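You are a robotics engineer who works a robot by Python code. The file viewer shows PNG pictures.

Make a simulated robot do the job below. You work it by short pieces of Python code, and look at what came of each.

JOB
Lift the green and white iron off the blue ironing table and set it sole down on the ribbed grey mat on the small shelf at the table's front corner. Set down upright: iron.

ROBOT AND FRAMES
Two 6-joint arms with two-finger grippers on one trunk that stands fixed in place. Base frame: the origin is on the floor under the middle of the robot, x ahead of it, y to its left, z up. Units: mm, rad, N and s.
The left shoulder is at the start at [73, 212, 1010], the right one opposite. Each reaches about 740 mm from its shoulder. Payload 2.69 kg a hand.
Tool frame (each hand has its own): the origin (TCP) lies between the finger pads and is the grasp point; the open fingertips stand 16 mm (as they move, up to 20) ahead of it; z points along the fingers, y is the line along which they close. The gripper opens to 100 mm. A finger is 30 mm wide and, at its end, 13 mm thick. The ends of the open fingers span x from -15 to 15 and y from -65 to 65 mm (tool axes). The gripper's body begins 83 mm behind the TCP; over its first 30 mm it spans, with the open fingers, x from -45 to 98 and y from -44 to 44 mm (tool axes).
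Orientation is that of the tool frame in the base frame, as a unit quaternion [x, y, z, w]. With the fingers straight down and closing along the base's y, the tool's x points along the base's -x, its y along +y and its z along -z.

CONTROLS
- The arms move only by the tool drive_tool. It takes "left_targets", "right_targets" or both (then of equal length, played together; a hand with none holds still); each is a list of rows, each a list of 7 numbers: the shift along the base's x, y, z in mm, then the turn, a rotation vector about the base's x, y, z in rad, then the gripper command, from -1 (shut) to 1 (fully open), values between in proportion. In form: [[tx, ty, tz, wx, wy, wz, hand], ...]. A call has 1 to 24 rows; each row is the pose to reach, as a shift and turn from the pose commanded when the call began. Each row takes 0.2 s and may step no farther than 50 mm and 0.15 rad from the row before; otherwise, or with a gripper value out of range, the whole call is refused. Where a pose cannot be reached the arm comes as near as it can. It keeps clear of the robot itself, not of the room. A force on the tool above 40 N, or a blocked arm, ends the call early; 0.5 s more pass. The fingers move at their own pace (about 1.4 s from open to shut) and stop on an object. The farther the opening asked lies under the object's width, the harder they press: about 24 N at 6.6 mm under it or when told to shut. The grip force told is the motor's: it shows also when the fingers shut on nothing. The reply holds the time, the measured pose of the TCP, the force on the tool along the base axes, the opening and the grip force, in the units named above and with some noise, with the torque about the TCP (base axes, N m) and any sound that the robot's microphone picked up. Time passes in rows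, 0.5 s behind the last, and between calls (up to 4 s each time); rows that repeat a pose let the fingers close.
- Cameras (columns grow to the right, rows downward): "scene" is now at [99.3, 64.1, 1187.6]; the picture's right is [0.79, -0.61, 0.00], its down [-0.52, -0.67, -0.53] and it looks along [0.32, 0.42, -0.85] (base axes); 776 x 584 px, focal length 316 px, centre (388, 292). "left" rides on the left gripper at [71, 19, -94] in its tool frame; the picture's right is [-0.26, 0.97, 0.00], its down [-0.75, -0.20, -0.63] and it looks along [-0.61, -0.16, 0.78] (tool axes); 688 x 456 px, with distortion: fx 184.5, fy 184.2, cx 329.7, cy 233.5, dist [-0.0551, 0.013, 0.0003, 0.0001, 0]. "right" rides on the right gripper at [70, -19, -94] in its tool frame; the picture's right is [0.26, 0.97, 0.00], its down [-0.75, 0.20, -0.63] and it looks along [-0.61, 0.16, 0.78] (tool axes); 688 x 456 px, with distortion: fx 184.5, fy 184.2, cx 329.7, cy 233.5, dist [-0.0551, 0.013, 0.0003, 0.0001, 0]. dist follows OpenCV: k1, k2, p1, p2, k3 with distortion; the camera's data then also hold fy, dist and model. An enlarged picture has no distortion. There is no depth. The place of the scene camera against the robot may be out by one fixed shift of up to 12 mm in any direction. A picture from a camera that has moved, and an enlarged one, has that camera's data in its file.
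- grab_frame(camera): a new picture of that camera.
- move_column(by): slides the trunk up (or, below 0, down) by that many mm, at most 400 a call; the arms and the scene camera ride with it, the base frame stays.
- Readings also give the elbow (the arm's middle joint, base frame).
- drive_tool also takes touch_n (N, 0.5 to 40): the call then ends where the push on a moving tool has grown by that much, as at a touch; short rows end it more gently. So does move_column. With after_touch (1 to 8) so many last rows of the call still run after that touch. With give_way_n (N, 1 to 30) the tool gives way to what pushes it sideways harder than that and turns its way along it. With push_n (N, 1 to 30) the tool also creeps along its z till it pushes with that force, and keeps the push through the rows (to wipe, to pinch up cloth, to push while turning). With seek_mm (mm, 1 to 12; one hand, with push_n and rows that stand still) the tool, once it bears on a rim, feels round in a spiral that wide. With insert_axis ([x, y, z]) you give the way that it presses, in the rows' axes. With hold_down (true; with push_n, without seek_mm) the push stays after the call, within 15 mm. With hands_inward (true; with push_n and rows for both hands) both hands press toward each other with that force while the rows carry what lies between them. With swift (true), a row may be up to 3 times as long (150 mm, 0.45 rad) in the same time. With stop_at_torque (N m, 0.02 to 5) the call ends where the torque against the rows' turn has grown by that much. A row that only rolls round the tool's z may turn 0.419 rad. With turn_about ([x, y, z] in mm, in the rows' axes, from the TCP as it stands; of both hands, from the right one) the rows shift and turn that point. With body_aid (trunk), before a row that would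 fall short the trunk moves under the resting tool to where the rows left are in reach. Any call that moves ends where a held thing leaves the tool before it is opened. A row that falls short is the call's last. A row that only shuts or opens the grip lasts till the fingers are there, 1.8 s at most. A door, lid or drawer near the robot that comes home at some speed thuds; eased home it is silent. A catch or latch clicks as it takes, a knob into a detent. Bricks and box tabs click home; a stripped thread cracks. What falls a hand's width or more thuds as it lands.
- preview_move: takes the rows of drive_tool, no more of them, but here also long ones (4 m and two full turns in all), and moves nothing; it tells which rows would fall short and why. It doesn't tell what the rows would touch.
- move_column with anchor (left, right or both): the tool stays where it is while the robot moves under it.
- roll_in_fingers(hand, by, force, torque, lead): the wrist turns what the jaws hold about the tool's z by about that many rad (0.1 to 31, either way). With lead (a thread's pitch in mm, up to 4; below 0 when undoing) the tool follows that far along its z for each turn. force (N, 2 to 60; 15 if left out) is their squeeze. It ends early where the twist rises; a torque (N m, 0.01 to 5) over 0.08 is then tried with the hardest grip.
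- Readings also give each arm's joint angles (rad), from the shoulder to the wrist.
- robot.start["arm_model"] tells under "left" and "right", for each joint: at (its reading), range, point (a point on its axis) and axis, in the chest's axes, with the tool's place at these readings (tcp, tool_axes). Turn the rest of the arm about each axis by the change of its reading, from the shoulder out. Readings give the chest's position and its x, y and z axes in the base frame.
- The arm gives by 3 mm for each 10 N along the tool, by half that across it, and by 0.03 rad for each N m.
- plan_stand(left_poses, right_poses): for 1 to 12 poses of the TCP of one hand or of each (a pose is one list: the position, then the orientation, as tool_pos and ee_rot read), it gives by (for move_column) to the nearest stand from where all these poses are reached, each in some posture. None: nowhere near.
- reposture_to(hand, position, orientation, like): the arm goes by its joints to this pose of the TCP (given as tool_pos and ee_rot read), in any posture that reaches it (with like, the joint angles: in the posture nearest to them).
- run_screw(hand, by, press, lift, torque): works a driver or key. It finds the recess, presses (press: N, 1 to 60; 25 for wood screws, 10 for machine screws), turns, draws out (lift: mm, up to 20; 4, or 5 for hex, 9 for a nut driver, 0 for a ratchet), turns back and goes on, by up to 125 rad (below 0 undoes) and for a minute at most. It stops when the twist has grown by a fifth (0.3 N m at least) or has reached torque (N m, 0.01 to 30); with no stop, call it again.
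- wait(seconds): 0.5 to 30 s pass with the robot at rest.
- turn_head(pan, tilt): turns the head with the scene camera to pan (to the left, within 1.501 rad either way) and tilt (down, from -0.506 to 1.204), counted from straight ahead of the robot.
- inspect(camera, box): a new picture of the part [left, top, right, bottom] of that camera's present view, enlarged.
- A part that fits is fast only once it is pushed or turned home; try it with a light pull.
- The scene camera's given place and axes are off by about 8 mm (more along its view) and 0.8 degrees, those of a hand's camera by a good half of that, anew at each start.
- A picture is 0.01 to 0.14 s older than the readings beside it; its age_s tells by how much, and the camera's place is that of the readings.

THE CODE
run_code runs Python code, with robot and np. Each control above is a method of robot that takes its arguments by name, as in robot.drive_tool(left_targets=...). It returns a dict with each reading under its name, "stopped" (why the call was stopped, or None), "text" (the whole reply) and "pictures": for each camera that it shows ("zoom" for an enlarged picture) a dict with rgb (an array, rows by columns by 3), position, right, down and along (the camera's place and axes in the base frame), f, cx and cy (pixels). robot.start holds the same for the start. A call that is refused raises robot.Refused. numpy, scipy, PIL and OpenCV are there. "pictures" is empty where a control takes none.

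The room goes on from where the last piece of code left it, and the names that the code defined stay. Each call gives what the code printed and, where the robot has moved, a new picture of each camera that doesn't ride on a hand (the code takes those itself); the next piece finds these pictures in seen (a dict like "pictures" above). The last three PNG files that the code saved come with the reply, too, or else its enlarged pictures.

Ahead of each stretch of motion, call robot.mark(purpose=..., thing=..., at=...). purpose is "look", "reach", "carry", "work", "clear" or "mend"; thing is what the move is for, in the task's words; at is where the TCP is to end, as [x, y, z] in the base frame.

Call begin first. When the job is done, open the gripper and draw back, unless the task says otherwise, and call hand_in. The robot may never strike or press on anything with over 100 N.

Request:
begin()

```text
The code runs in /workdir/runs/start0.
clock: 0.0
left_tool_pos: [283.2, 314.3, 794.5]
left_ee_rot: [-0.001, 1.0, 0.0, -0.001]
left_wrist_force: [-0.5, -0.1, 0.2]
left_ft_torque: [0.04, 0.03, -0.01]
left_opening: 99.8
left_gripper_force: 0.0
left_joint angles: [0.182, 1.246, 0.0, 2.215, -1.724, 1.901, -2.438]
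left_elbow: [129.4, 485.4, 927.7]
right_tool_pos: [520.0, 80.5, 860.2]
right_ee_rot: [0.001, 1.0, 0.0, 0.0]
right_wrist_force: [0.5, -0.1, 0.3]
right_ft_torque: [0.02, 0.0, 0.03]
right_opening: 99.8
right_gripper_force: 0.0
right_joint angles: [1.562, -0.141, 0.0, 0.48, -2.861, 1.899, -2.59]
right_elbow: [351.9, -83.8, 1012.4]
trunk travel left (down, up): [-568.0, 372.0]
chest position: [-0.9, -0.7, 1010.3]
chest axes: [[1.0, -0.0002, -0.0002], [0.0002, 1.0, -0.0002], [0.0002, 0.0002, 1.0]]
head pan, tilt: [0.915, 1.016]
at 0 s; pictures: scene
```

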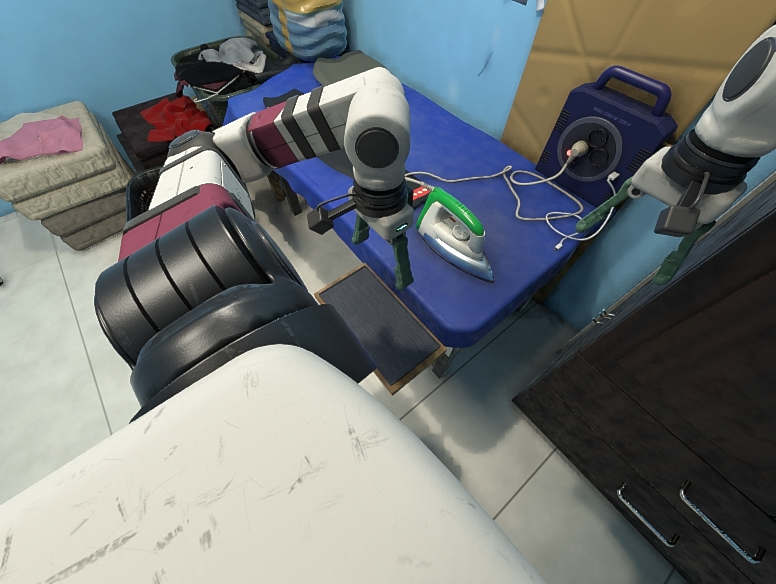

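```python
from PIL import Image
import json
print(robot.start.keys())
print(robot.start['arm_model'])
p=robot.start['pictures']['scene']
print({k:v for k,v in p.items() if k!='rgb'})
S0=p
z=robot.inspect(camera='scene',box=[300,150,560,410]); Z0=z['pictures']['zoom']; print({k:v for k,v in Z0.items() if k!='rgb'}, Z0['rgb'].shape)
Image.fromarray(Z0['rgb']).save('z0.png')
l=robot.grab_frame(camera='left'); L0=l['pictures']['left']; Image.fromarray(L0['rgb']).save('l0.png')
r=robot.grab_frame(camera='right'); R0=r['pictures']['right']; Image.fromarray(R0['rgb']).save('r0.png')
print({k:v for k,v in L0.items() if k!='rgb'})
print({k:v for k,v in R0.items() if k!='rgb'})
```

```text
dict_keys(['stopped', 'text', 'clock', 'left_tool_pos', 'left_ee_rot', 'left_wrist_force', 'left_ft_torque', 'left_opening', 'left_gripper_force', 'left_joint angles', 'left_elbow', 'right_tool_pos', 'right_ee_rot', 'right_wrist_force', 'right_ft_torque', 'right_opening', 'right_gripper_force', 'right_joint angles', 'right_elbow', 'trunk travel left (down, up)', 'chest position', 'chest axes', 'head pan, tilt', 'pictures', 'arm_model'])
{'left': {'at': [0.18239, 1.24564, 0.0, 2.21482, -1.72404, 1.90066, -2.4391], 'range': [[-1.15192, 2.96706], [-0.40143, 2.56563], [0.0, 0.0], [0.03491, 2.51327], [-2.86234, 2.86234], [-2.00713, 2.00713], [-3.00197, 3.00197]], 'point': [[69.8, 147.8, 0.1], [73.3, 211.9, 0.4], [82.4, 293.5, -26.3], [130.9, 482.2, -84.0], [203.9, 456.2, -63.5], [282.9, 315.1, -11.5], [282.9, 315.1, -66.5]], 'axis': [[0.0, -0.9553, -0.2957], [0.9834, -0.0536, 0.1733], [0.0, 0.0, 0.0], [0.1472, -0.3233, -0.9348], [-0.7227, 0.6101, -0.3248], [0.645, 0.7642, 0.0005], [-0.001, 0.0002, 1.0]], 'slides': [False, False, False, False, False, False, False], 'tcp': [283.1, 315.0, -216.5], 'tool_axes':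 [[-1.0, -0.0016, -0.001], [-0.0016, 1.0, -0.0002], [0.001, -0.0002, -1.0]]}, 'right': {'at': [1.56155, -0.14172, 0.0, 0.47944, -2.86007, 1.89805, -2.58955], 'range': [[-1.15192, 2.96706], [-0.40143, 2.56563], [0.0, 0.0], [0.03491, 2.51327], [-2.86234, 2.86234], [-2.00713, 2.00713], [-3.00197, 3.00197]], 'point': [[69.8, -148.2, 0.0], [88.8, -206.9, 18.0], [166.8, -171.9, 6.4], [349.1, -82.0, 5.7], [421.1, -46.7, 4.9], [520.3, 81.2, 56.4], [520.3, 81.2, 1.4]], 'axis': [[0.0, -0.9554, 0.2953], [-0.0091, -0.2953, -0.9554], [0.0, 0.0, 0.0], [0.4274, -0.8649, 0.2633], [0.8063, 0.4964, 0.3217], [-0.5242, 0.8516, -0.0002], [0.0003, -0.0001, -1.0]], 'slides': [False, False, False, False, False, False, False], 'tcp': [520.4, 81.2, -148.6], 'tool_axes': [[-1.0, 0.0003, -0.0003], [0.0003, 1.0, -0.0001], [0.0003, -0.0001, -1.0]]}}
{'position': array([  99.3,   64.1, 1187.6]), 'right': array([ 0.7926, -0.6098,  0.    ]), 'down': array([-0.5183, -0.6737, -0.5267]), 'along': array([ 0.3212,  0.4175, -0.8501]), 'f': 316.4, 'cx': 388.0, 'cy': 292.0, 'age_s': 0.038}
{'position': array([  99.3,   64.1, 1187.6]), 'right': array([ 0.7926, -0.6098,  0.    ]), 'down': array([-0.5183, -0.6737, -0.5267]), 'along': array([ 0.3212,  0.4175, -0.8501]), 'f': 710.7, 'cx': 293.7, 'cy': 319.0, 'age_s': 0.038} (584, 776, 3)
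{'position': array([213.2, 334.3, 888.9]), 'right': array([ 2.549e-01,  9.669e-01, -1.000e-04]), 'down': array([ 0.751 , -0.1979,  0.6299]), 'along': array([ 0.6092, -0.1606, -0.7766]), 'f': 184.5, 'cx': 329.7, 'cy': 233.5, 'fy': 184.2, 'dist': array([-0.0551,  0.013 ,  0.0003,  0.0001,  0.    ]), 'model': 'radial', 'age_s': 0.03}
{'position': array([450.7,  63.8, 956.2]), 'right': array([-0.2576,  0.9662, -0.0023]), 'down': array([0.7511, 0.2018, 0.6287]), 'along': array([ 0.6079,  0.1603, -0.7776]), 'f': 184.5, 'cx': 329.7, 'cy': 233.5, 'fy': 184.2, 'dist': array([-0.0551,  0.013 ,  0.0003,  0.0001,  0.    ]), 'model': 'radial', 'age_s': 0.03}
at 0 s; pictures: z0.png, l0.png, r0.png
```

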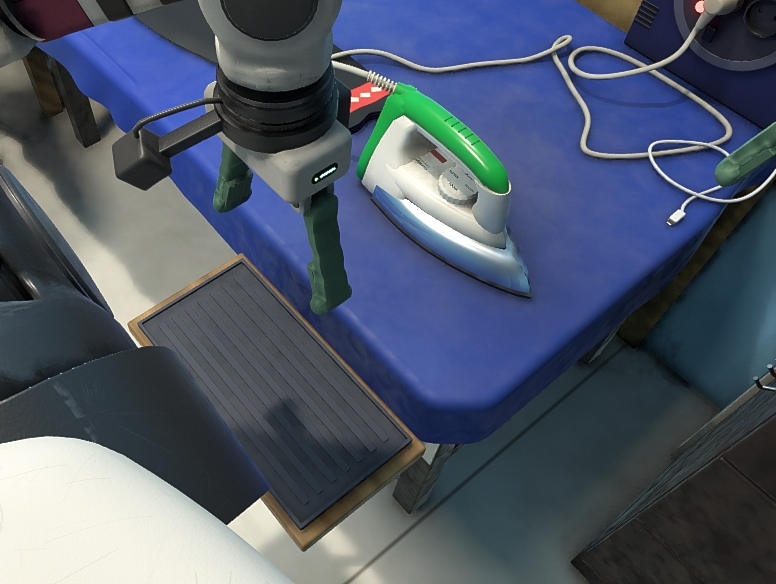

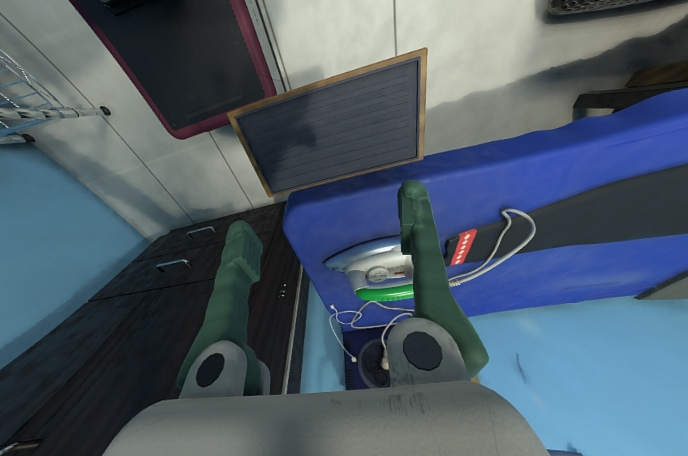

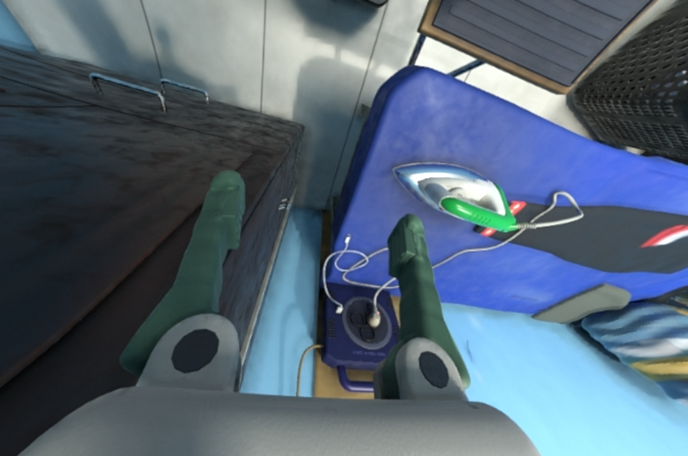

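```python
def info(p): return {k:v for k,v in p.items() if k!='rgb'}
def zoom(cam,box,name):
    z=robot.inspect(camera=cam,box=box)['pictures']['zoom']; Image.fromarray(z['rgb']).save(name); print(name,info(z),z['rgb'].shape); return z
ZS=zoom('scene',[395,170,528,290],'zs.png')
ZL=zoom('left',[310,200,500,326],'zl.png')
ZR=zoom('right',[380,140,560,260],'zr.png')
```

```text
zs.png {'position': array([  99.3,   64.1, 1187.6]), 'right': array([ 0.7926, -0.6098,  0.    ]), 'down': array([-0.5183, -0.6737, -0.5267]), 'along': array([ 0.3212,  0.4175, -0.8501]), 'f': 1539.9, 'cx': 30.3, 'cy': 593.7, 'age_s': 0.038} (584, 776, 3)
zl.png {'position': array([213.2, 334.3, 888.9]), 'right': array([ 2.549e-01,  9.669e-01, -1.000e-04]), 'down': array([ 0.751 , -0.1979,  0.6299]), 'along': array([ 0.6092, -0.1606, -0.7766]), 'f': 631.2, 'cx': 72.3, 'cy': 119.8, 'age_s': 0.03} (452, 688, 3)
zr.png {'position': array([450.7,  63.8, 956.2]), 'right': array([-0.2576,  0.9662, -0.0023]), 'down': array([0.7511, 0.2018, 0.6287]), 'along': array([ 0.6079,  0.1603, -0.7776]), 'f': 653.8, 'cx': -179.1, 'cy': 352.8, 'age_s': 0.03} (452, 688, 3)
at 0 s; pictures: zs.png, zl.png, zr.png
```

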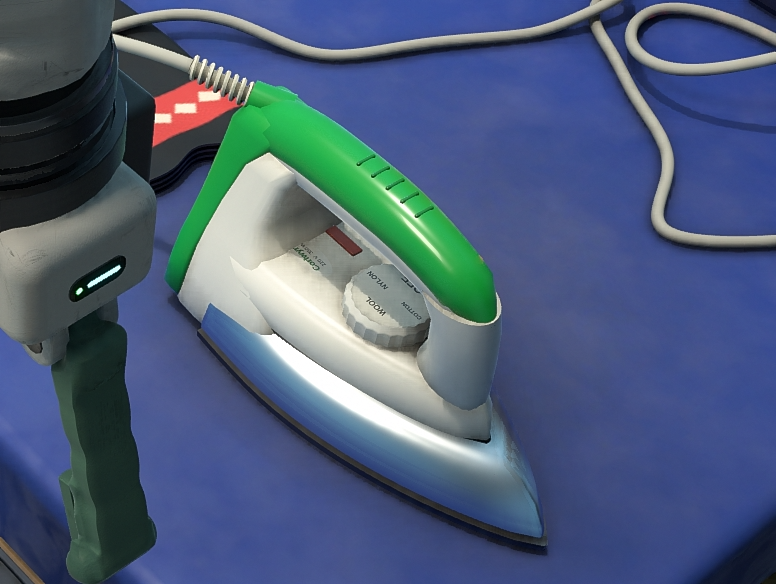

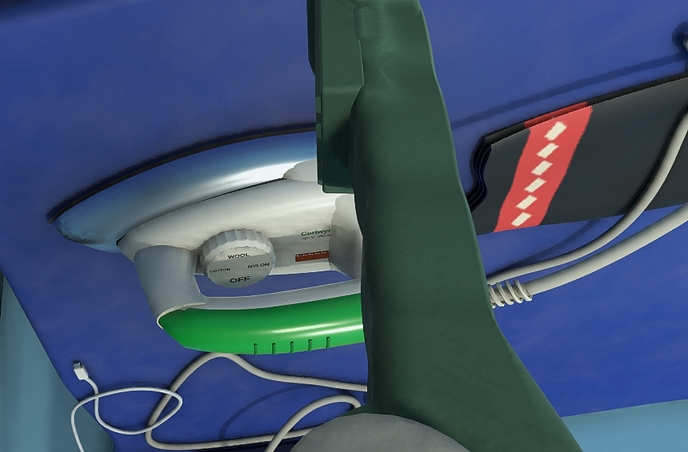

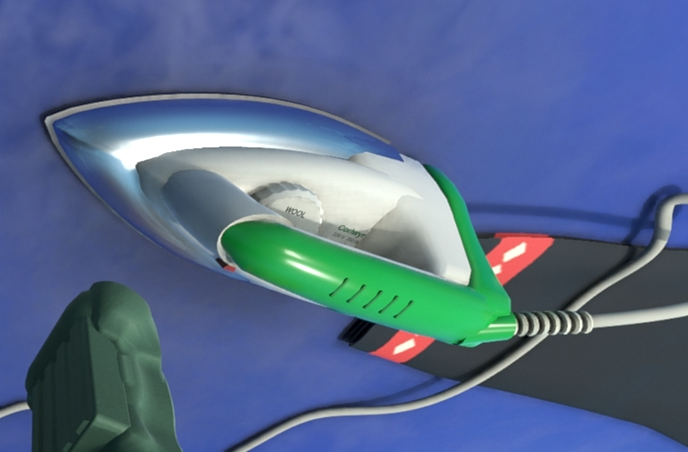

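```python
import cv2
def ray(p,uv):
    u,v=uv
    if 'dist' in p and p.get('dist') is not None:
        K=np.array([[p['f'],0,p['cx']],[0,p.get('fy',p['f']),p['cy']],[0,0,1]])
        x,y=cv2.undistortPointsIter(np.array([[[u,v]]],float),K,np.array(p['dist']),None,None,(3,100,1e-9))[0,0]
    else:
        x=(u-p['cx'])/p['f']; y=(v-p['cy'])/p['f']
    d=np.array(p['along'])+x*np.array(p['right'])+y*np.array(p['down'])
    return np.array(p['position'],float), d/np.linalg.norm(d)
def tri(*obs):
    A=np.zeros((3,3));b=np.zeros(3);rs=[ray(p,uv) for p,uv in obs]
    for o,d in rs:
        M=np.eye(3)-np.outer(d,d);A+=M;b+=M@o
    X=np.linalg.solve(A,b)
    return X.round(1),[round(float(np.linalg.norm(np.cross(X-o,d))),1) for o,d in rs]
def onz(p,uv,z):
    o,d=ray(p,uv); return (o+d*(z-o[2])/d[2]).round(1)
def proj(p,X):
    d=np.array(X,float)-p['position']; c=np.array([d@p['right'],d@p['down'],d@p['along']])
    if p.get('dist') is not None:
        K=np.array([[p['f'],0,p['cx']],[0,p.get('fy',p['f']),p['cy']],[0,0,1]])
        return cv2.projectPoints(c[None],np.zeros(3),np.zeros(3),K,np.array(p['dist']))[0][0,0]
    return np.array([p['cx']+p['f']*c[0]/c[2],p['cy']+p['f']*c[1]/c[2]])
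print('tip',tri((ZS,(547,546)),(ZL,(49,217)),(ZR,(44,119))), tri((ZL,(49,217)),(ZR,(44,119))))
print('boot end',tri((ZS,(192,68)),(ZL,(530,291)),(ZR,(592,321))), tri((ZL,(530,291)),(ZR,(592,321))))
print('boot start',tri((ZS,(250,93)),(ZR,(516,324))))
for a,b,c in zip([(416,216),(401,202),(386,189),(371,176),(357,164)],[(257,344),(274,343),(292,341),(310,339),(328,337)],[(347,279),(364,286),(381,291),(397,296),(412,302)]):
    print('groove',tri((ZS,a),(ZL,b),(ZR,c)),tri((ZL,b),(ZR,c)))
print('wool',tri((ZS,(376,306)),(ZL,(239,256)),(ZR,(295,212))))
MS=zoom('scene',[295,255,475,400],'ms.png')
ML=zoom('left',[205,35,465,215],'ml.png')
MR=zoom('right',[400,0,670,170],'mr.png')
```

```text
tip (array([546.7, 230.2, 570.6]), [6.9, 2.1, 5.4]) (array([549. , 226.6, 568.4]), [1.5, 1.5])
boot end (array([538.2, 496.3, 687.4]), [5.9, 4.3, 3.2]) (array([540.1, 493.2, 688.5]), [1.9, 1.9])
boot start (array([557.8, 482.1, 670.3]), [0.7, 0.7])
groove (array([548.3, 355.1, 690.7]), [6.3, 3.6, 4.3]) (array([550.5, 351.8, 690.9]), [1.9, 1.9])
groove (array([548.9, 364.7, 691.5]), [6.6, 3.8, 4.2]) (array([551.1, 361.2, 691.7]), [1.5, 1.5])
groove (array([549.1, 374.6, 691.7]), [6.6, 3.8, 4.1]) (array([551.3, 371.1, 691.9]), [1.5, 1.5])
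groove (array([549.5, 384.4, 691.7]), [6.8, 4.0, 4.2]) (array([551.7, 380.8, 692. ]), [1.5, 1.5])
groove (array([550.4, 394.3, 691.5]), [6.9, 4.0, 4.1]) (array([552.6, 390.7, 691.8]), [1.4, 1.4])
wool (array([541. , 357.1, 634.6]), [6.8, 3.8, 4.7])
ms.png {'position': array([  99.3,   64.1, 1187.6]), 'right': array([ 0.7926, -0.6098,  0.    ]), 'down': array([-0.5183, -0.6737, -0.5267]), 'along': array([ 0.3212,  0.4175, -0.8501]), 'f': 1274.4, 'cx': 400.1, 'cy': 149.0, 'age_s': 0.038} (584, 776, 3)
ml.png {'position': array([213.2, 334.3, 888.9]), 'right': array([ 2.549e-01,  9.669e-01, -1.000e-04]), 'down': array([ 0.751 , -0.1979,  0.6299]), 'along': array([ 0.6092, -0.1606, -0.7766]), 'f': 432.9, 'cx': 330.8, 'cy': 495.6, 'age_s': 0.03} (452, 688, 3)
mr.png {'position': array([450.7,  63.8, 956.2]), 'right': array([-0.2576,  0.9662, -0.0023]), 'down': array([0.7511, 0.2018, 0.6287]), 'along': array([ 0.6079,  0.1603, -0.7776]), 'f': 453.2, 'cx': -172.4, 'cy': 610.7, 'age_s': 0.03} (452, 688, 3)
at 0 s; pictures: ms.png, ml.png, mr.png
```

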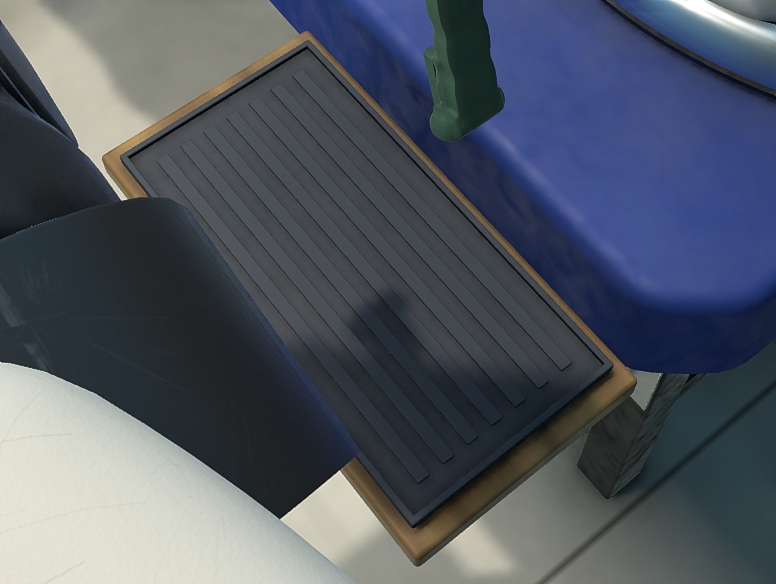

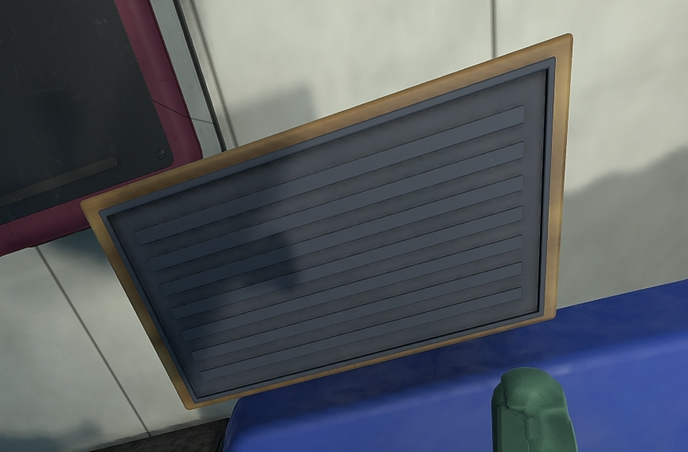

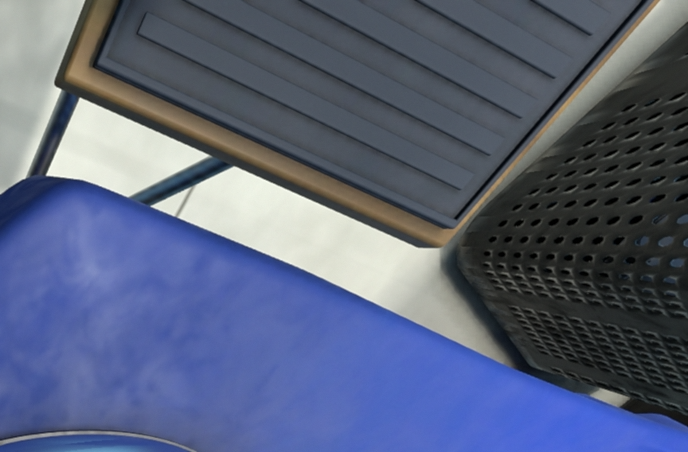

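```python
print('A',tri((MS,(415,526)),(ML,(99,212))))
print('B',tri((MS,(121,157)),(ML,(555,56))))
print('C',tri((MS,(308,41)),(ML,(543,316)),(MR,(455,224))),tri((ML,(543,316)),(MR,(455,224))))
print('D',tri((MS,(613,365)),(ML,(195,402)),(MR,(94,65))),tri((ML,(195,402)),(MR,(94,65))))
print('rib D',tri((MS,(572,364)),(ML,(203,381)),(MR,(138,33))),tri((ML,(203,381)),(MR,(138,33))))
print('rib C',tri((MS,(304,69)),(ML,(521,298)),(MR,(461,189))),tri((ML,(521,298)),(MR,(461,189))))
Z1=zoom('scene',[380,60,680,290],'z1.png')
Z2=zoom('right',[300,170,620,380],'z2.png')
Z3=zoom('left',[290,170,560,400],'z3.png')
```

```text
A (array([207.3, 191.6, 579. ]), [0.9, 0.9])
B (array([206.1, 458.3, 569.1]), [2.9, 2.9])
C (array([337.3, 455.5, 572.3]), [5.3, 4.6, 3.9]) (array([339. , 451.7, 574.2]), [3.0, 3.0])
D (array([338.8, 190. , 573.8]), [5.7, 1.3, 5.1]) (array([339.7, 186.6, 571.1]), [1.7, 1.7])
rib D (array([323.1, 204.3, 574.5]), [4.7, 1.9, 3.8]) (array([324.3, 201.6, 573.2]), [1.4, 1.4])
rib C (array([323.2, 441.6, 570.5]), [4.6, 3.3, 3.1]) (array([324.6, 438.5, 571.5]), [1.9, 1.9])
z1.png {'position': array([  99.3,   64.1, 1187.6]), 'right': array([ 0.7926, -0.6098,  0.    ]), 'down': array([-0.5183, -0.6737, -0.5267]), 'along': array([ 0.3212,  0.4175, -0.8501]), 'f': 803.5, 'cx': 27.4, 'cy': 589.1, 'age_s': 0.038} (584, 776, 3)
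z2.png {'position': array([450.7,  63.8, 956.2]), 'right': array([-0.2576,  0.9662, -0.0023]), 'down': array([0.7511, 0.2018, 0.6287]), 'along': array([ 0.6079,  0.1603, -0.7776]), 'f': 376.9, 'cx': 62.5, 'cy': 137.3, 'age_s': 0.03} (452, 688, 3)
z3.png {'position': array([213.2, 334.3, 888.9]), 'right': array([ 2.549e-01,  9.669e-01, -1.000e-04]), 'down': array([ 0.751 , -0.1979,  0.6299]), 'along': array([ 0.6092, -0.1606, -0.7766]), 'f': 342.3, 'cx': 155.5, 'cy': 125.3, 'age_s': 0.03} (452, 688, 3)
at 0 s; pictures: z1.png, z2.png, z3.png
```

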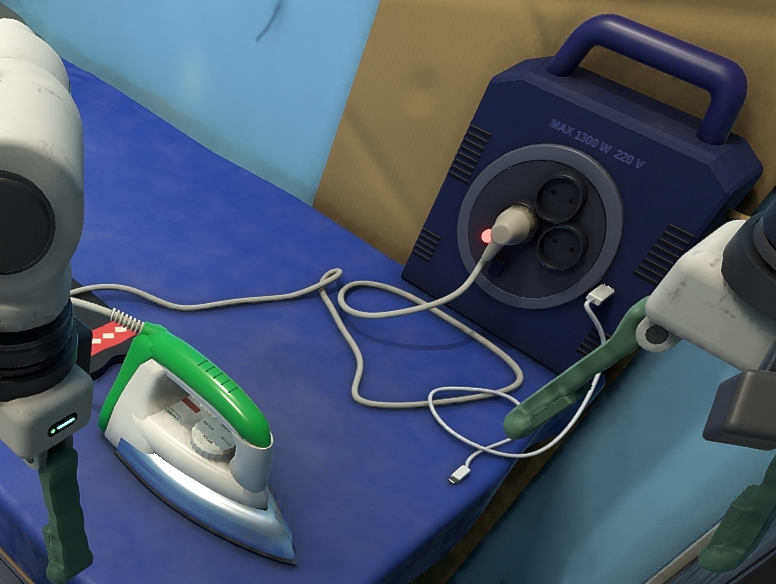

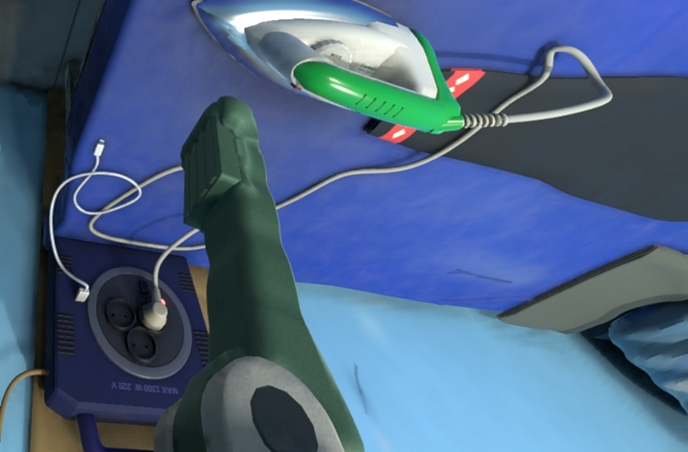

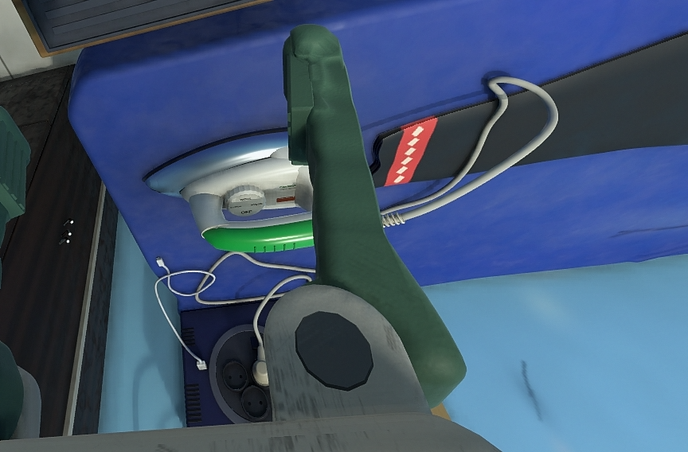

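```python
from scipy.spatial.transform import Rotation as Rot
def ortho(p,z,x0,x1,y0,y1,s=3):
    xs=np.arange(x1,x0,-1/s); ys=np.arange(y1,y0,-1/s)
    Y,X=np.meshgrid(ys,xs)
    P=np.stack([X,Y,np.full_like(X,z)],-1)-p['position']
    c=np.stack([P@p['right'],P@p['down'],P@p['along']],-1)
    x=c[...,0]/c[...,2]; y=c[...,1]/c[...,2]
    if p.get('dist') is not None:
        k1,k2,p1,p2,k3=p['dist']; r2=x*x+y*y; k=1+k1*r2+k2*r2*r2+k3*r2**3
        x,y=x*k+2*p1*x*y+p2*(r2+2*x*x), y*k+p1*(r2+2*y*y)+2*p2*x*y
    u=(p['cx']+p['f']*x).astype('f4'); v=(p['cy']+p.get('fy',p['f'])*y).astype('f4')
    im=cv2.remap(np.ascontiguousarray(p['rgb']),u,v,cv2.INTER_LINEAR)
    for gx in range(int(np.ceil(x0/20))*20,int(x1),20):
        r=int((x1-gx)*s); cv2.line(im,(0,r),(12,r),(255,255,0),1); cv2.putText(im,str(gx),(14,r+4),0,0.4,(255,255,0),1)
        for gy in range(int(np.ceil(y0/20))*20,int(y1),20):
            cv2.circle(im,(int((y1-gy)*s),r),1,(255,255,0),-1)
    for gy in range(int(np.ceil(y0/20))*20,int(y1),20):
        cc=int((y1-gy)*s); cv2.putText(im,str(gy),(cc-12,12),0,0.4,(255,255,0),1)
    return im
Image.fromarray(np.vstack([ortho(ZR,568,470,640,200,500),ortho(ZL,568,470,560,200,500),ortho(ZS,568,470,560,200,500)])).save('o.png')
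q0=Rot.from_quat([0,1,0,0])
for a in (np.pi/2,-np.pi/2):
    q=(Rot.from_rotvec([0,0,a])*q0).as_quat().tolist()
    print(a,robot.plan_stand(left_poses=[[555,360,770]+q,[555,360,680]+q,[273,345,740]+q,[273,345,680]+q,[273,345,790]+q])['text'])
    print(robot.preview_move(left_targets=[[272,46,-25,0,0,a,1],[272,46,-115,0,0,a,1],[272,46,-60,0,0,a,1],[-10,31,-60,0,0,a,1],[-10,31,-115,0,0,a,1]])['text'])
```

```text
1.5707963267948966 by: None
left hand would fall short: row 1 (row 1: joint 5 at its end (1 is at the shoulder); short by 234.0 mm and 1.326 rad; another posture of the arm reaches the last pose; with body_aid the robot looks for a place from which the rows are in reach)
-1.5707963267948966 by: None
left hand would fall short: row 1, 2, 3, 4, 5 (row 1: joint 5 at its end (1 is at the shoulder); short by 234.0 mm and 1.326 rad; another posture of the arm reaches the last pose; with body_aid the robot looks for a place from which the rows are in reach)
at 0 s; pictures: scene, o.png
```

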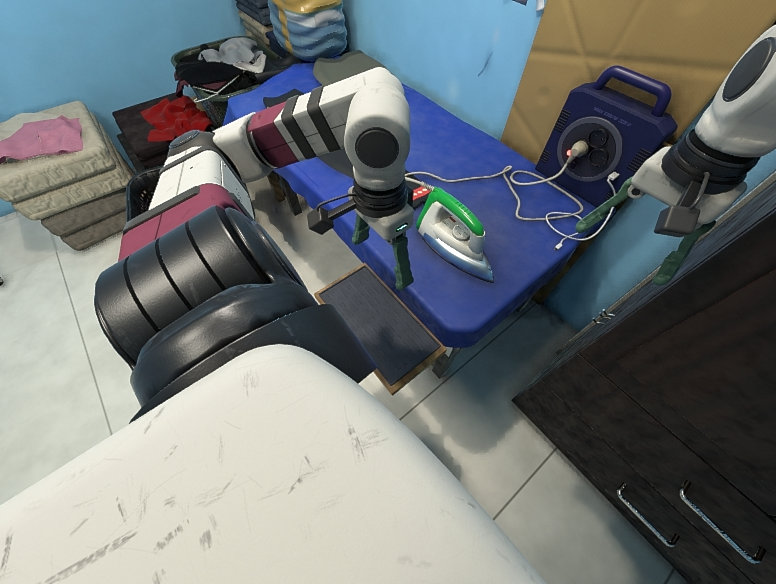

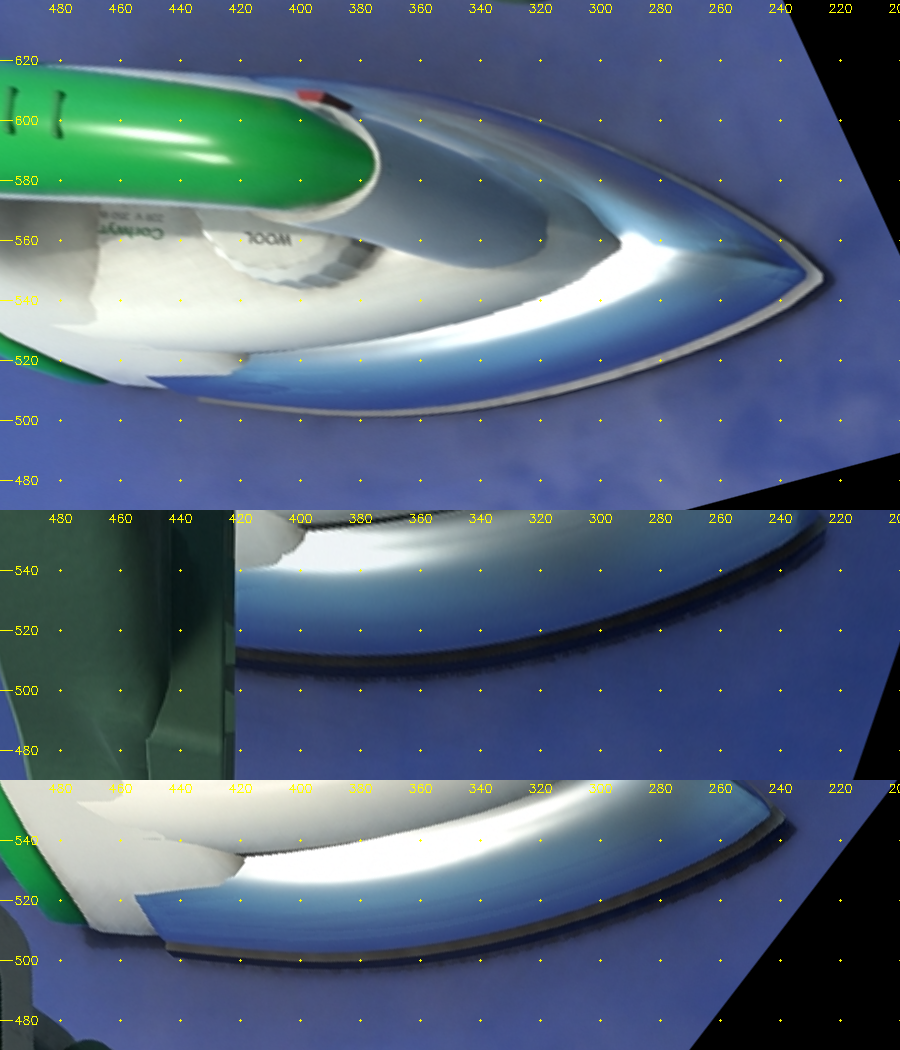

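```python
from scipy.optimize import least_squares
AM=robot.start['arm_model']
CH=np.array(robot.start['chest position'])
def fk(q,hand='left',ch=None,pts=False):
    m=AM[hand]; R=np.eye(3); t=np.zeros(3); P=[]
    ch=CH if ch is None else ch
    for i in range(7):
        a=np.array(m['axis'][i]); p=np.array(m['point'][i])
        P.append(R@p+t+ch)
        if np.linalg.norm(a)<0.5: continue
        Ri=Rot.from_rotvec(a/np.linalg.norm(a)*(q[i]-m['at'][i])).as_matrix()
        t=t+R@(p-Ri@p); R=R@Ri
    pos=R@np.array(m['tcp'])+t+ch; Rt=R@np.array(m['tool_axes']).T
    return (pos,Rt,P) if pts else (pos,Rt)
idx=[0,1,3,4,5,6]
def ik(pos,R,q0,hand='left',ch=None):
    def f(x):
        q=np.zeros(7);q[idx]=x
        p,Rt=fk(q,hand,ch)
        return np.r_[p-pos,200*Rot.from_matrix(Rt@R.T).as_rotvec()]
    s=least_squares(f,np.array(q0)[idx]); q=np.zeros(7);q[idx]=s.x
    return q,np.linalg.norm(s.fun)
np.set_printoptions(suppress=True,precision=3,linewidth=160)
qs=np.array(AM['left']['at'])
P0=np.array(robot.start['left_tool_pos']);Rd=q0.as_matrix()
def Rz(a): return Rot.from_rotvec([0,0,a]).as_matrix()
def trace(way,dz=0,n=8,show=True):
    q=qs.copy(); p0,a0=P0+[0,0,dz],0
    for p1,a1 in way:
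        for s in np.linspace(0,1,n+1)[1:]:
            p=p0+(np.array(p1)-p0)*s; q,e=ik(p,Rz(a0+(a1-a0)*s)@Rd,q,ch=CH+[0,0,dz])
        print(dz,p,q,round(e,1),'elbow',fk(q,ch=CH+[0,0,dz],pts=True)[2][3].round())
        p0,a0=np.array(p1,float),a1
h=np.pi/2
for dz in (0,30,60,-50):
    trace([([420,340,780],h/2),([500,350,760],h),([555,360,730],h),([555,360,700],h),([555,360,680],h),([540,360,720],h),([400,350,730],h),([273,345,730],h),([273,345,680],h),([273,345,790],h)],dz)
```

```text
0 [420. 340. 780.] [ 0.532  0.893  0.     1.63  -2.176  2.111 -2.128] 0.0 elbow [223. 421. 877.]
0 [500. 350. 760.] [ 0.735  0.751  0.     1.205 -2.457  2.    -1.609] 0.0 elbow [276. 381. 886.]
0 [555. 360. 730.] [ 0.927  0.666  0.     0.723 -2.63   1.756 -1.801] 0.0 elbow [316. 349. 915.]
0 [555. 360. 700.] [ 0.91   0.639  0.     0.648 -2.646  1.663 -1.823] 0.0 elbow [315. 343. 907.]
0 [555. 360. 680.] [ 0.908  0.62   0.     0.578 -2.657  1.592 -1.844] 0.0 elbow [316. 339. 904.]
0 [540. 360. 720.] [ 0.843  0.675  0.     0.848 -2.595  1.788 -1.764] 0.0 elbow [301. 357. 897.]
0 [400. 350. 730.] [ 0.373  0.89   0.     1.662 -2.201  1.981 -1.377] 0.0 elbow [189. 427. 856.]
0 [273. 345. 730.] [-0.078  1.256  0.     2.125 -1.878  1.67  -1.066] 0.0 elbow [ 82. 485. 920.]
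0 [273. 345. 680.] [-0.127  1.072  0.     2.058 -2.069  1.685 -1.182] 0.0 elbow [ 68. 464. 871.]
0 [273. 345. 790.] [-0.033  1.526  0.     2.164 -1.625  1.569 -0.988] 0.0 elbow [ 93. 499. 997.]
30 [420. 340. 780.] [ 0.475  0.853  0.     1.617 -2.236  2.052 -2.165] 0.0 elbow [214. 416. 891.]
30 [500. 350. 760.] [ 0.692  0.719  0.     1.176 -2.488  1.929 -1.63 ] 0.0 elbow [270. 377. 903.]
30 [555. 360. 730.] [ 0.91   0.639  0.     0.648 -2.646  1.663 -1.823] 0.0 elbow [315. 343. 937.]
30 [555. 360. 700.] [ 0.911  0.611  0.     0.534 -2.663  1.552 -1.856] 0.0 elbow [317. 336. 934.]
30 [555. 360. 680.] [ 0.931  0.591  0.     0.415 -2.675  1.457 -1.888] 0.0 elbow [322. 330. 936.]
30 [540. 360. 720.] [ 0.822  0.646  0.     0.78  -2.615  1.699 -1.787] 0.0 elbow [300. 351. 918.]
30 [400. 350. 730.] [ 0.328  0.84   0.     1.63  -2.27   1.922 -1.423] 0.0 elbow [181. 419. 871.]
30 [273. 345. 730.] [-0.108  1.143  0.     2.088 -1.994  1.685 -1.132] 0.0 elbow [ 74. 474. 919.]
30 [273. 345. 680.] [-0.153  0.972  0.     2.002 -2.174  1.67  -1.261] 0.0 elbow [ 59. 449. 877.]
30 [273. 345. 790.] [-0.05   1.381  0.     2.151 -1.755  1.634 -1.016] 0.0 elbow [ 89. 494. 985.]
60 [420. 340. 780.] [ 0.425  0.81   0.     1.592 -2.298  1.99  -2.206] 0.0 elbow [205. 409. 906.]
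60 [500. 350. 760.] [ 0.657  0.686  0.     1.133 -2.521  1.853 -1.655] 0.0 elbow [265. 371. 921.]
60 [555. 360. 730.] [ 0.911  0.611  0.     0.534 -2.663  1.552 -1.856] 0.0 elbow [317. 336. 964.]
60 [555. 360. 700.] [ 0.954  0.581  0.     0.326 -2.681  1.395 -1.912] 0.0 elbow [326. 326. 970.]
60 [555. 360. 680.] [ 1.021  0.563  0.     0.1   -2.687  1.234 -1.973] 2.6 elbow [336. 316. 985.]
60 [540. 360. 720.] [ 0.815  0.616  0.     0.683 -2.635  1.598 -1.818] 0.0 elbow [301. 345. 943.]
60 [400. 350. 730.] [ 0.291  0.789  0.     1.586 -2.337  1.859 -1.471] 0.0 elbow [174. 410. 886.]
60 [273. 345. 730.] [-0.137  1.038  0.     2.04  -2.105  1.682 -1.208] 0.0 elbow [ 65. 460. 923.]
60 [273. 345. 680.] [-0.174  0.88   0.     1.936 -2.271  1.64  -1.342] 0.0 elbow [ 51. 433. 886.]
60 [273. 345. 790.] [-0.078  1.256  0.     2.125 -1.878  1.67  -1.066] 0.0 elbow [ 82. 485. 980.]
-50 [420. 340. 780.] [ 0.641  0.949  0.     1.628 -2.088  2.208 -2.078] 0.0 elbow [239. 426. 856.]
-50 [500. 350. 760.] [ 0.823  0.798  0.     1.223 -2.416  2.109 -1.584] 0.0 elbow [287. 386. 862.]
-50 [555. 360. 730.] [ 0.985  0.708  0.     0.793 -2.611  1.885 -1.779] 0.0 elbow [320. 354. 885.]
-50 [555. 360. 700.] [ 0.947  0.683  0.     0.758 -2.621  1.811 -1.79 ] 0.0 elbow [317. 351. 872.]
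-50 [555. 360. 680.] [ 0.927  0.666  0.     0.723 -2.63   1.756 -1.801] 0.0 elbow [316. 349. 865.]
-50 [540. 360. 720.] [ 0.902  0.721  0.     0.915 -2.567  1.915 -1.738] 0.0 elbow [307. 363. 867.]
-50 [400. 350. 730.] [ 0.463  0.967  0.     1.691 -2.089  2.074 -1.309] 0.0 elbow [203. 437. 833.]
-50 [273. 345. 730.] [-0.036  1.475  0.     2.161 -1.67   1.595 -0.994] 0.0 elbow [ 92. 498. 932.]
-50 [273. 345. 680.] [-0.078  1.256  0.     2.125 -1.878  1.67  -1.066] 0.0 elbow [ 82. 485. 870.]
-50 [273. 345. 790.] [-0.077  1.858  0.     2.151 -1.369  1.363 -1.025] 3.1 elbow [  95.  488. 1040.]
at 0 s; pictures: none, as the robot has not moved
```

```python
print('tip',onz(ZR,(44,119),568))
for nm,uv,z in [('green front',(222,240),678),('groove1 mid',(339,287),694),('groove5 mid',(404,310),694),('boot start',(516,324),688),('boot end',(592,321),688),('shell apex',(136,166),597)]:
    print(nm,onz(ZR,uv,z))
print('shell apex',tri((ZR,(136,166)),(ZL,(117,243))),tri((ZR,(136,166)),(ZL,(117,243)),(ZS,(490,442))))
print('green front',tri((ZR,(222,240)),(ZL,(160,321))))
# side profile from the left camera on plane x = const
def onx(p,uv,x):
    o,d=ray(p,uv); return (o+d*(x-o[0])/d[0]).round(1)
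for nm,uv,x in [('handle top sil',(270,354),560),('green/white seam',(270,306),540),('handle bottom sil',(270,293),546),('front post inner',(205,297),548),('dial top near',(238,241),533),('dial top far',(240,287),573),('rear post',(335,270),555)]:
    print(nm,onx(ZL,uv,x))
def smooth(s): return s*s*(3-2*s)
def approach_rows(pe,yaw,n=16,tilt=0.2):
    rows=[];poses=[]
    for k in range(1,n+1):
        t=k/n; s=0.5*smooth(t)+0.5*t
        p=P0+(np.array(pe)-P0)*s
        R=Rot.from_rotvec([0,-tilt*np.sin(np.pi*s),0]).as_matrix()@Rz(yaw*s)
        rows.append(np.r_[p-P0,Rot.from_matrix(R).as_rotvec(),1].round(4).tolist()); poses.append((p,R@Rd))
    return rows,poses
rows,poses=approach_rows([554,360,745],h-0.04)
q=qs.copy()
for p,R in poses:
    q,e=ik(p,R,q); print(p.round(),q,round(e,1),'tips',(p+R@[0,-65,20]).round(),(p+R@[0,65,20]).round())
print(robot.preview_move(left_targets=rows)['text'])
```

```text
tip [548.  225.5 568. ]
green front [551.1 288.9 678. ]
groove1 mid [552.8 345.6 694. ]
groove5 mid [555.8 386.1 694. ]
boot start [550.6 455.2 688. ]
boot end [539.2 490.5 688. ]
shell apex [551.6 276.8 597. ]
shell apex (array([551.6, 275.9, 601.3]), [1.7, 1.7]) (array([549.1, 279.3, 602. ]), [5.0, 3.2, 6.9])
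green front (array([555.9, 299.5, 665.4]), [0.3, 0.3])
handle top sil [560.  359.  694.3]
green/white seam [540.  364.4 676.9]
handle bottom sil [546.  367.  664.4]
front post inner [548.  329.4 659. ]
dial top near [533.  355.8 633.3]
dial top far [573.  352.3 638.4]
rear post [555.  408.7 649.3]
[293. 316. 793.] [ 0.199  1.226  0.     2.189 -1.754  1.903 -2.41 ] 0.0 tips [297. 251. 773.] [290. 381. 773.]
[306. 318. 790.] [ 0.211  1.206  0.     2.16  -1.792  1.894 -2.37 ] 0.0 tips [315. 254. 771.] [299. 383. 770.]
[321. 321. 788.] [ 0.226  1.182  0.     2.125 -1.837  1.884 -2.323] 0.0 tips [337. 257. 769.] [309. 384. 766.]
[338. 324. 784.] [ 0.244  1.151  0.     2.082 -1.887  1.873 -2.271] 0.0 tips [360. 262. 767.] [321. 385. 762.]
[357. 327. 781.] [ 0.268  1.114  0.     2.031 -1.942  1.865 -2.217] 0.0 tips [386. 267. 765.] [334. 386. 757.]
[377. 330. 777.] [ 0.299  1.071  0.     1.97  -2.001  1.861 -2.162] 0.0 tips [413. 274. 763.] [348. 386. 752.]
[398. 334. 774.] [ 0.337  1.023  0.     1.897 -2.061  1.862 -2.108] 0.0 tips [440. 282. 762.] [363. 385. 746.]
[419. 337. 770.] [ 0.384  0.973  0.     1.81  -2.123  1.869 -2.057] 0.0 tips [467. 290. 759.] [378. 384. 741.]
[440. 341. 766.] [ 0.439  0.922  0.     1.711 -2.187  1.879 -2.011] 0.0 tips [493. 300. 756.] [394. 382. 737.]
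[460. 344. 762.] [ 0.501  0.872  0.     1.598 -2.253  1.89  -1.968] 0.0 tips [518. 309. 752.] [410. 379. 733.]
[480. 348. 758.] [ 0.569  0.827  0.     1.474 -2.32   1.898 -1.931] 0.0 tips [541. 319. 747.] [426. 376. 730.]
[499. 351. 755.] [ 0.642  0.786  0.     1.339 -2.388  1.899 -1.899] 0.0 tips [562. 328. 742.] [441. 373. 728.]
[516. 354. 752.] [ 0.717  0.751  0.     1.195 -2.455  1.891 -1.873] 0.0 tips [581. 337. 737.] [455. 370. 727.]
[531. 356. 749.] [ 0.793  0.721  0.     1.048 -2.517  1.871 -1.852] 0.0 tips [596. 345. 733.] [468. 367. 726.]
[544. 358. 747.] [ 0.867  0.698  0.     0.9   -2.574  1.84  -1.837] 0.0 tips [609. 352. 728.] [480. 365. 725.]
[554. 360. 745.] [ 0.936  0.68   0.     0.761 -2.62   1.802 -1.829] 0.0 tips [619. 357. 725.] [489. 363. 725.]
every row is in reach
at 0 s; pictures: scene
```

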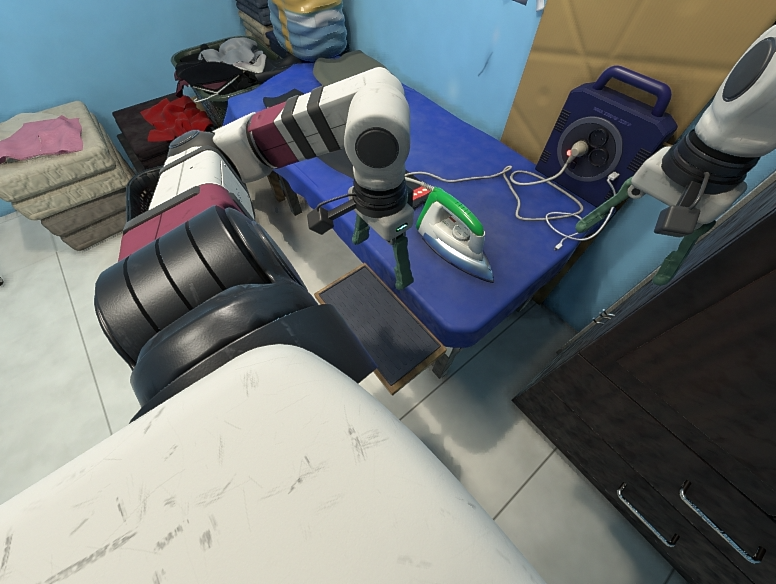

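```python
robot.mark(purpose='reach',thing='green and white iron',at=[555,360,678])
rows,poses=approach_rows([555,360,745],h-0.045)
r=robot.drive_tool(left_targets=rows); print(r['text'])
L1=robot.grab_frame(camera='left')['pictures']['left']; Image.fromarray(L1['rgb']).save('l1.png'); print(info(L1))
ZL1=zoom('left',[200,130,500,330],'zl1.png')
```

```text
clock: 3.8
left_tool_pos: [554.8, 360.6, 742.5]
left_ee_rot: [-0.691, 0.723, -0.001, 0.0]
left_wrist_force: [-0.7, 0.1, 1.3]
left_ft_torque: [0.02, -0.05, 0.03]
left_opening: 99.8
left_gripper_force: 0.0
left_joint angles: [0.934, 0.679, 0.0, 0.766, -2.618, 1.803, -1.833]
left_elbow: [313.4, 351.3, 916.7]
right_tool_pos: [520.1, 80.8, 860.0]
right_ee_rot: [0.001, 1.0, 0.0, 0.0]
right_wrist_force: [-0.2, -0.2, 0.0]
right_ft_torque: [0.01, 0.0, 0.03]
right_opening: 99.8
right_gripper_force: 0.1
right_joint angles: [1.564, -0.141, 0.0, 0.475, -2.859, 1.895, -2.59]
right_elbow: [351.9, -83.8, 1012.4]
left joints allow a turn about the tool's z of: [1.047, -4.712]
trunk travel left (down, up): [-568.0, 372.0]
chest position: [-1.0, -0.6, 1010.3]
chest axes: [[1.0, 0.0, -0.0001], [0.0, 1.0, -0.0003], [0.0001, 0.0003, 1.0]]
head pan, tilt: [0.915, 1.016]
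{'position': array([533. , 289.7, 838.2]), 'right': array([-0.953,  0.302,  0.   ]), 'down': array([0.235, 0.742, 0.628]), 'along': array([ 0.19 ,  0.599, -0.778]), 'f': 184.5, 'cx': 329.7, 'cy': 233.5, 'fy': 184.2, 'dist': array([-0.055,  0.013,  0.   ,  0.   ,  0.   ]), 'model': 'radial', 'age_s': 0.025}
zl1.png {'position': array([533. , 289.7, 838.2]), 'right': array([-0.953,  0.302,  0.   ]), 'down': array([0.235, 0.742, 0.628]), 'along': array([ 0.19 ,  0.599, -0.778]), 'f': 396.1, 'cx': 296.4, 'cy': 234.3, 'age_s': 0.025} (452, 688, 3)
at 4 s; pictures: scene, l1.png, zl1.png
```

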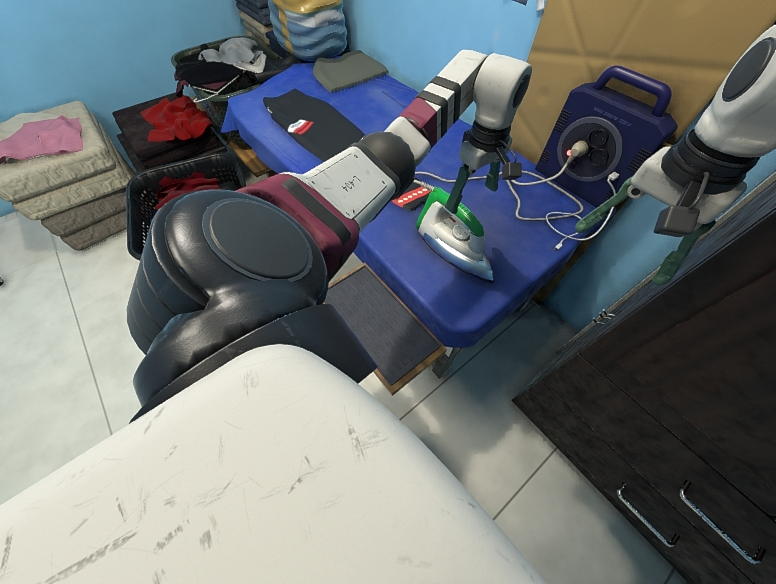

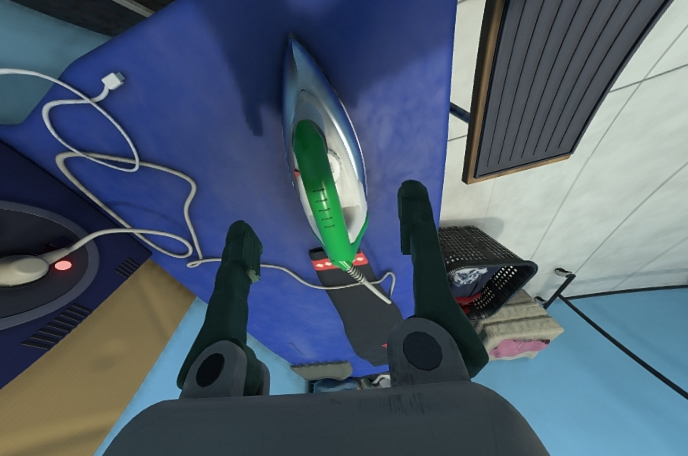

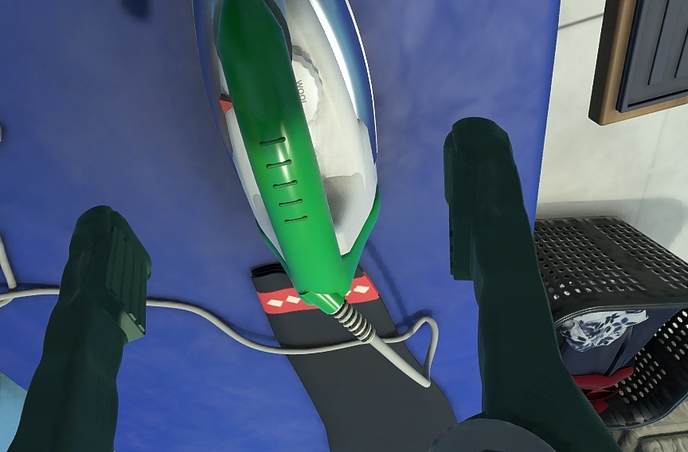

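```python
ZL2=zoom('left',[210,20,450,180],'zl2.png')
ML2=zoom('left',[430,0,688,200],'ml2.png')
print('groove1 near',tri((ZL,(257,344)),(ZL1,(284,139))),tri((ZL,(257,344)),(ZL1,(284,139)),(ZR,(347,279))))
print('groove5 near',tri((ZL,(328,337)),(ZL1,(307,218))),tri((ZL,(328,337)),(ZL1,(307,218)),(ZR,(412,302))))
for uv in [(284,139),(261,144),(307,218),(285,222)]: print(onz(ZL1,uv,693))
for uv in [(243,148),(308,135),(274,230),(331,217)]: print('sil',onz(ZL1,uv,680))
Image.fromarray(np.vstack([ortho(L1,568,480,630,200,520),ortho(L1,680,510,600,200,520)])).save('o.png')
```

```text
zl2.png {'position': array([533. , 289.7, 838.2]), 'right': array([-0.953,  0.302,  0.   ]), 'down': array([0.235, 0.742, 0.628]), 'along': array([ 0.19 ,  0.599, -0.778]), 'f': 480.8, 'cx': 343.2, 'cy': 592.5, 'age_s': 0.025} (452, 688, 3)
ml2.png {'position': array([533. , 289.7, 838.2]), 'right': array([-0.953,  0.302,  0.   ]), 'down': array([0.235, 0.742, 0.628]), 'along': array([ 0.19 ,  0.599, -0.778]), 'f': 389.0, 'cx': -130.7, 'cy': 524.2, 'age_s': 0.025} (452, 688, 3)
groove1 near (array([558.8, 354.4, 688.6]), [1.3, 1.3]) (array([555.1, 353.9, 688.9]), [1.3, 4.2, 4.8])
groove5 near (array([560.9, 394. , 689.7]), [1.8, 1.8]) (array([557.2, 393.2, 690.2]), [1.2, 4.4, 4.5])
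[558.4 353.9 693. ]
[567.8 353.1 693. ]
[560.9 393.7 693. ]
[571.2 392.9 693. ]
sil [579.1 358.2 680. ]
sil [550.3 361.  680. ]
sil [581.5 405.2 680. ]
sil [551.8 406.1 680. ]
at 4 s; pictures: zl2.png, ml2.png, o.png
```

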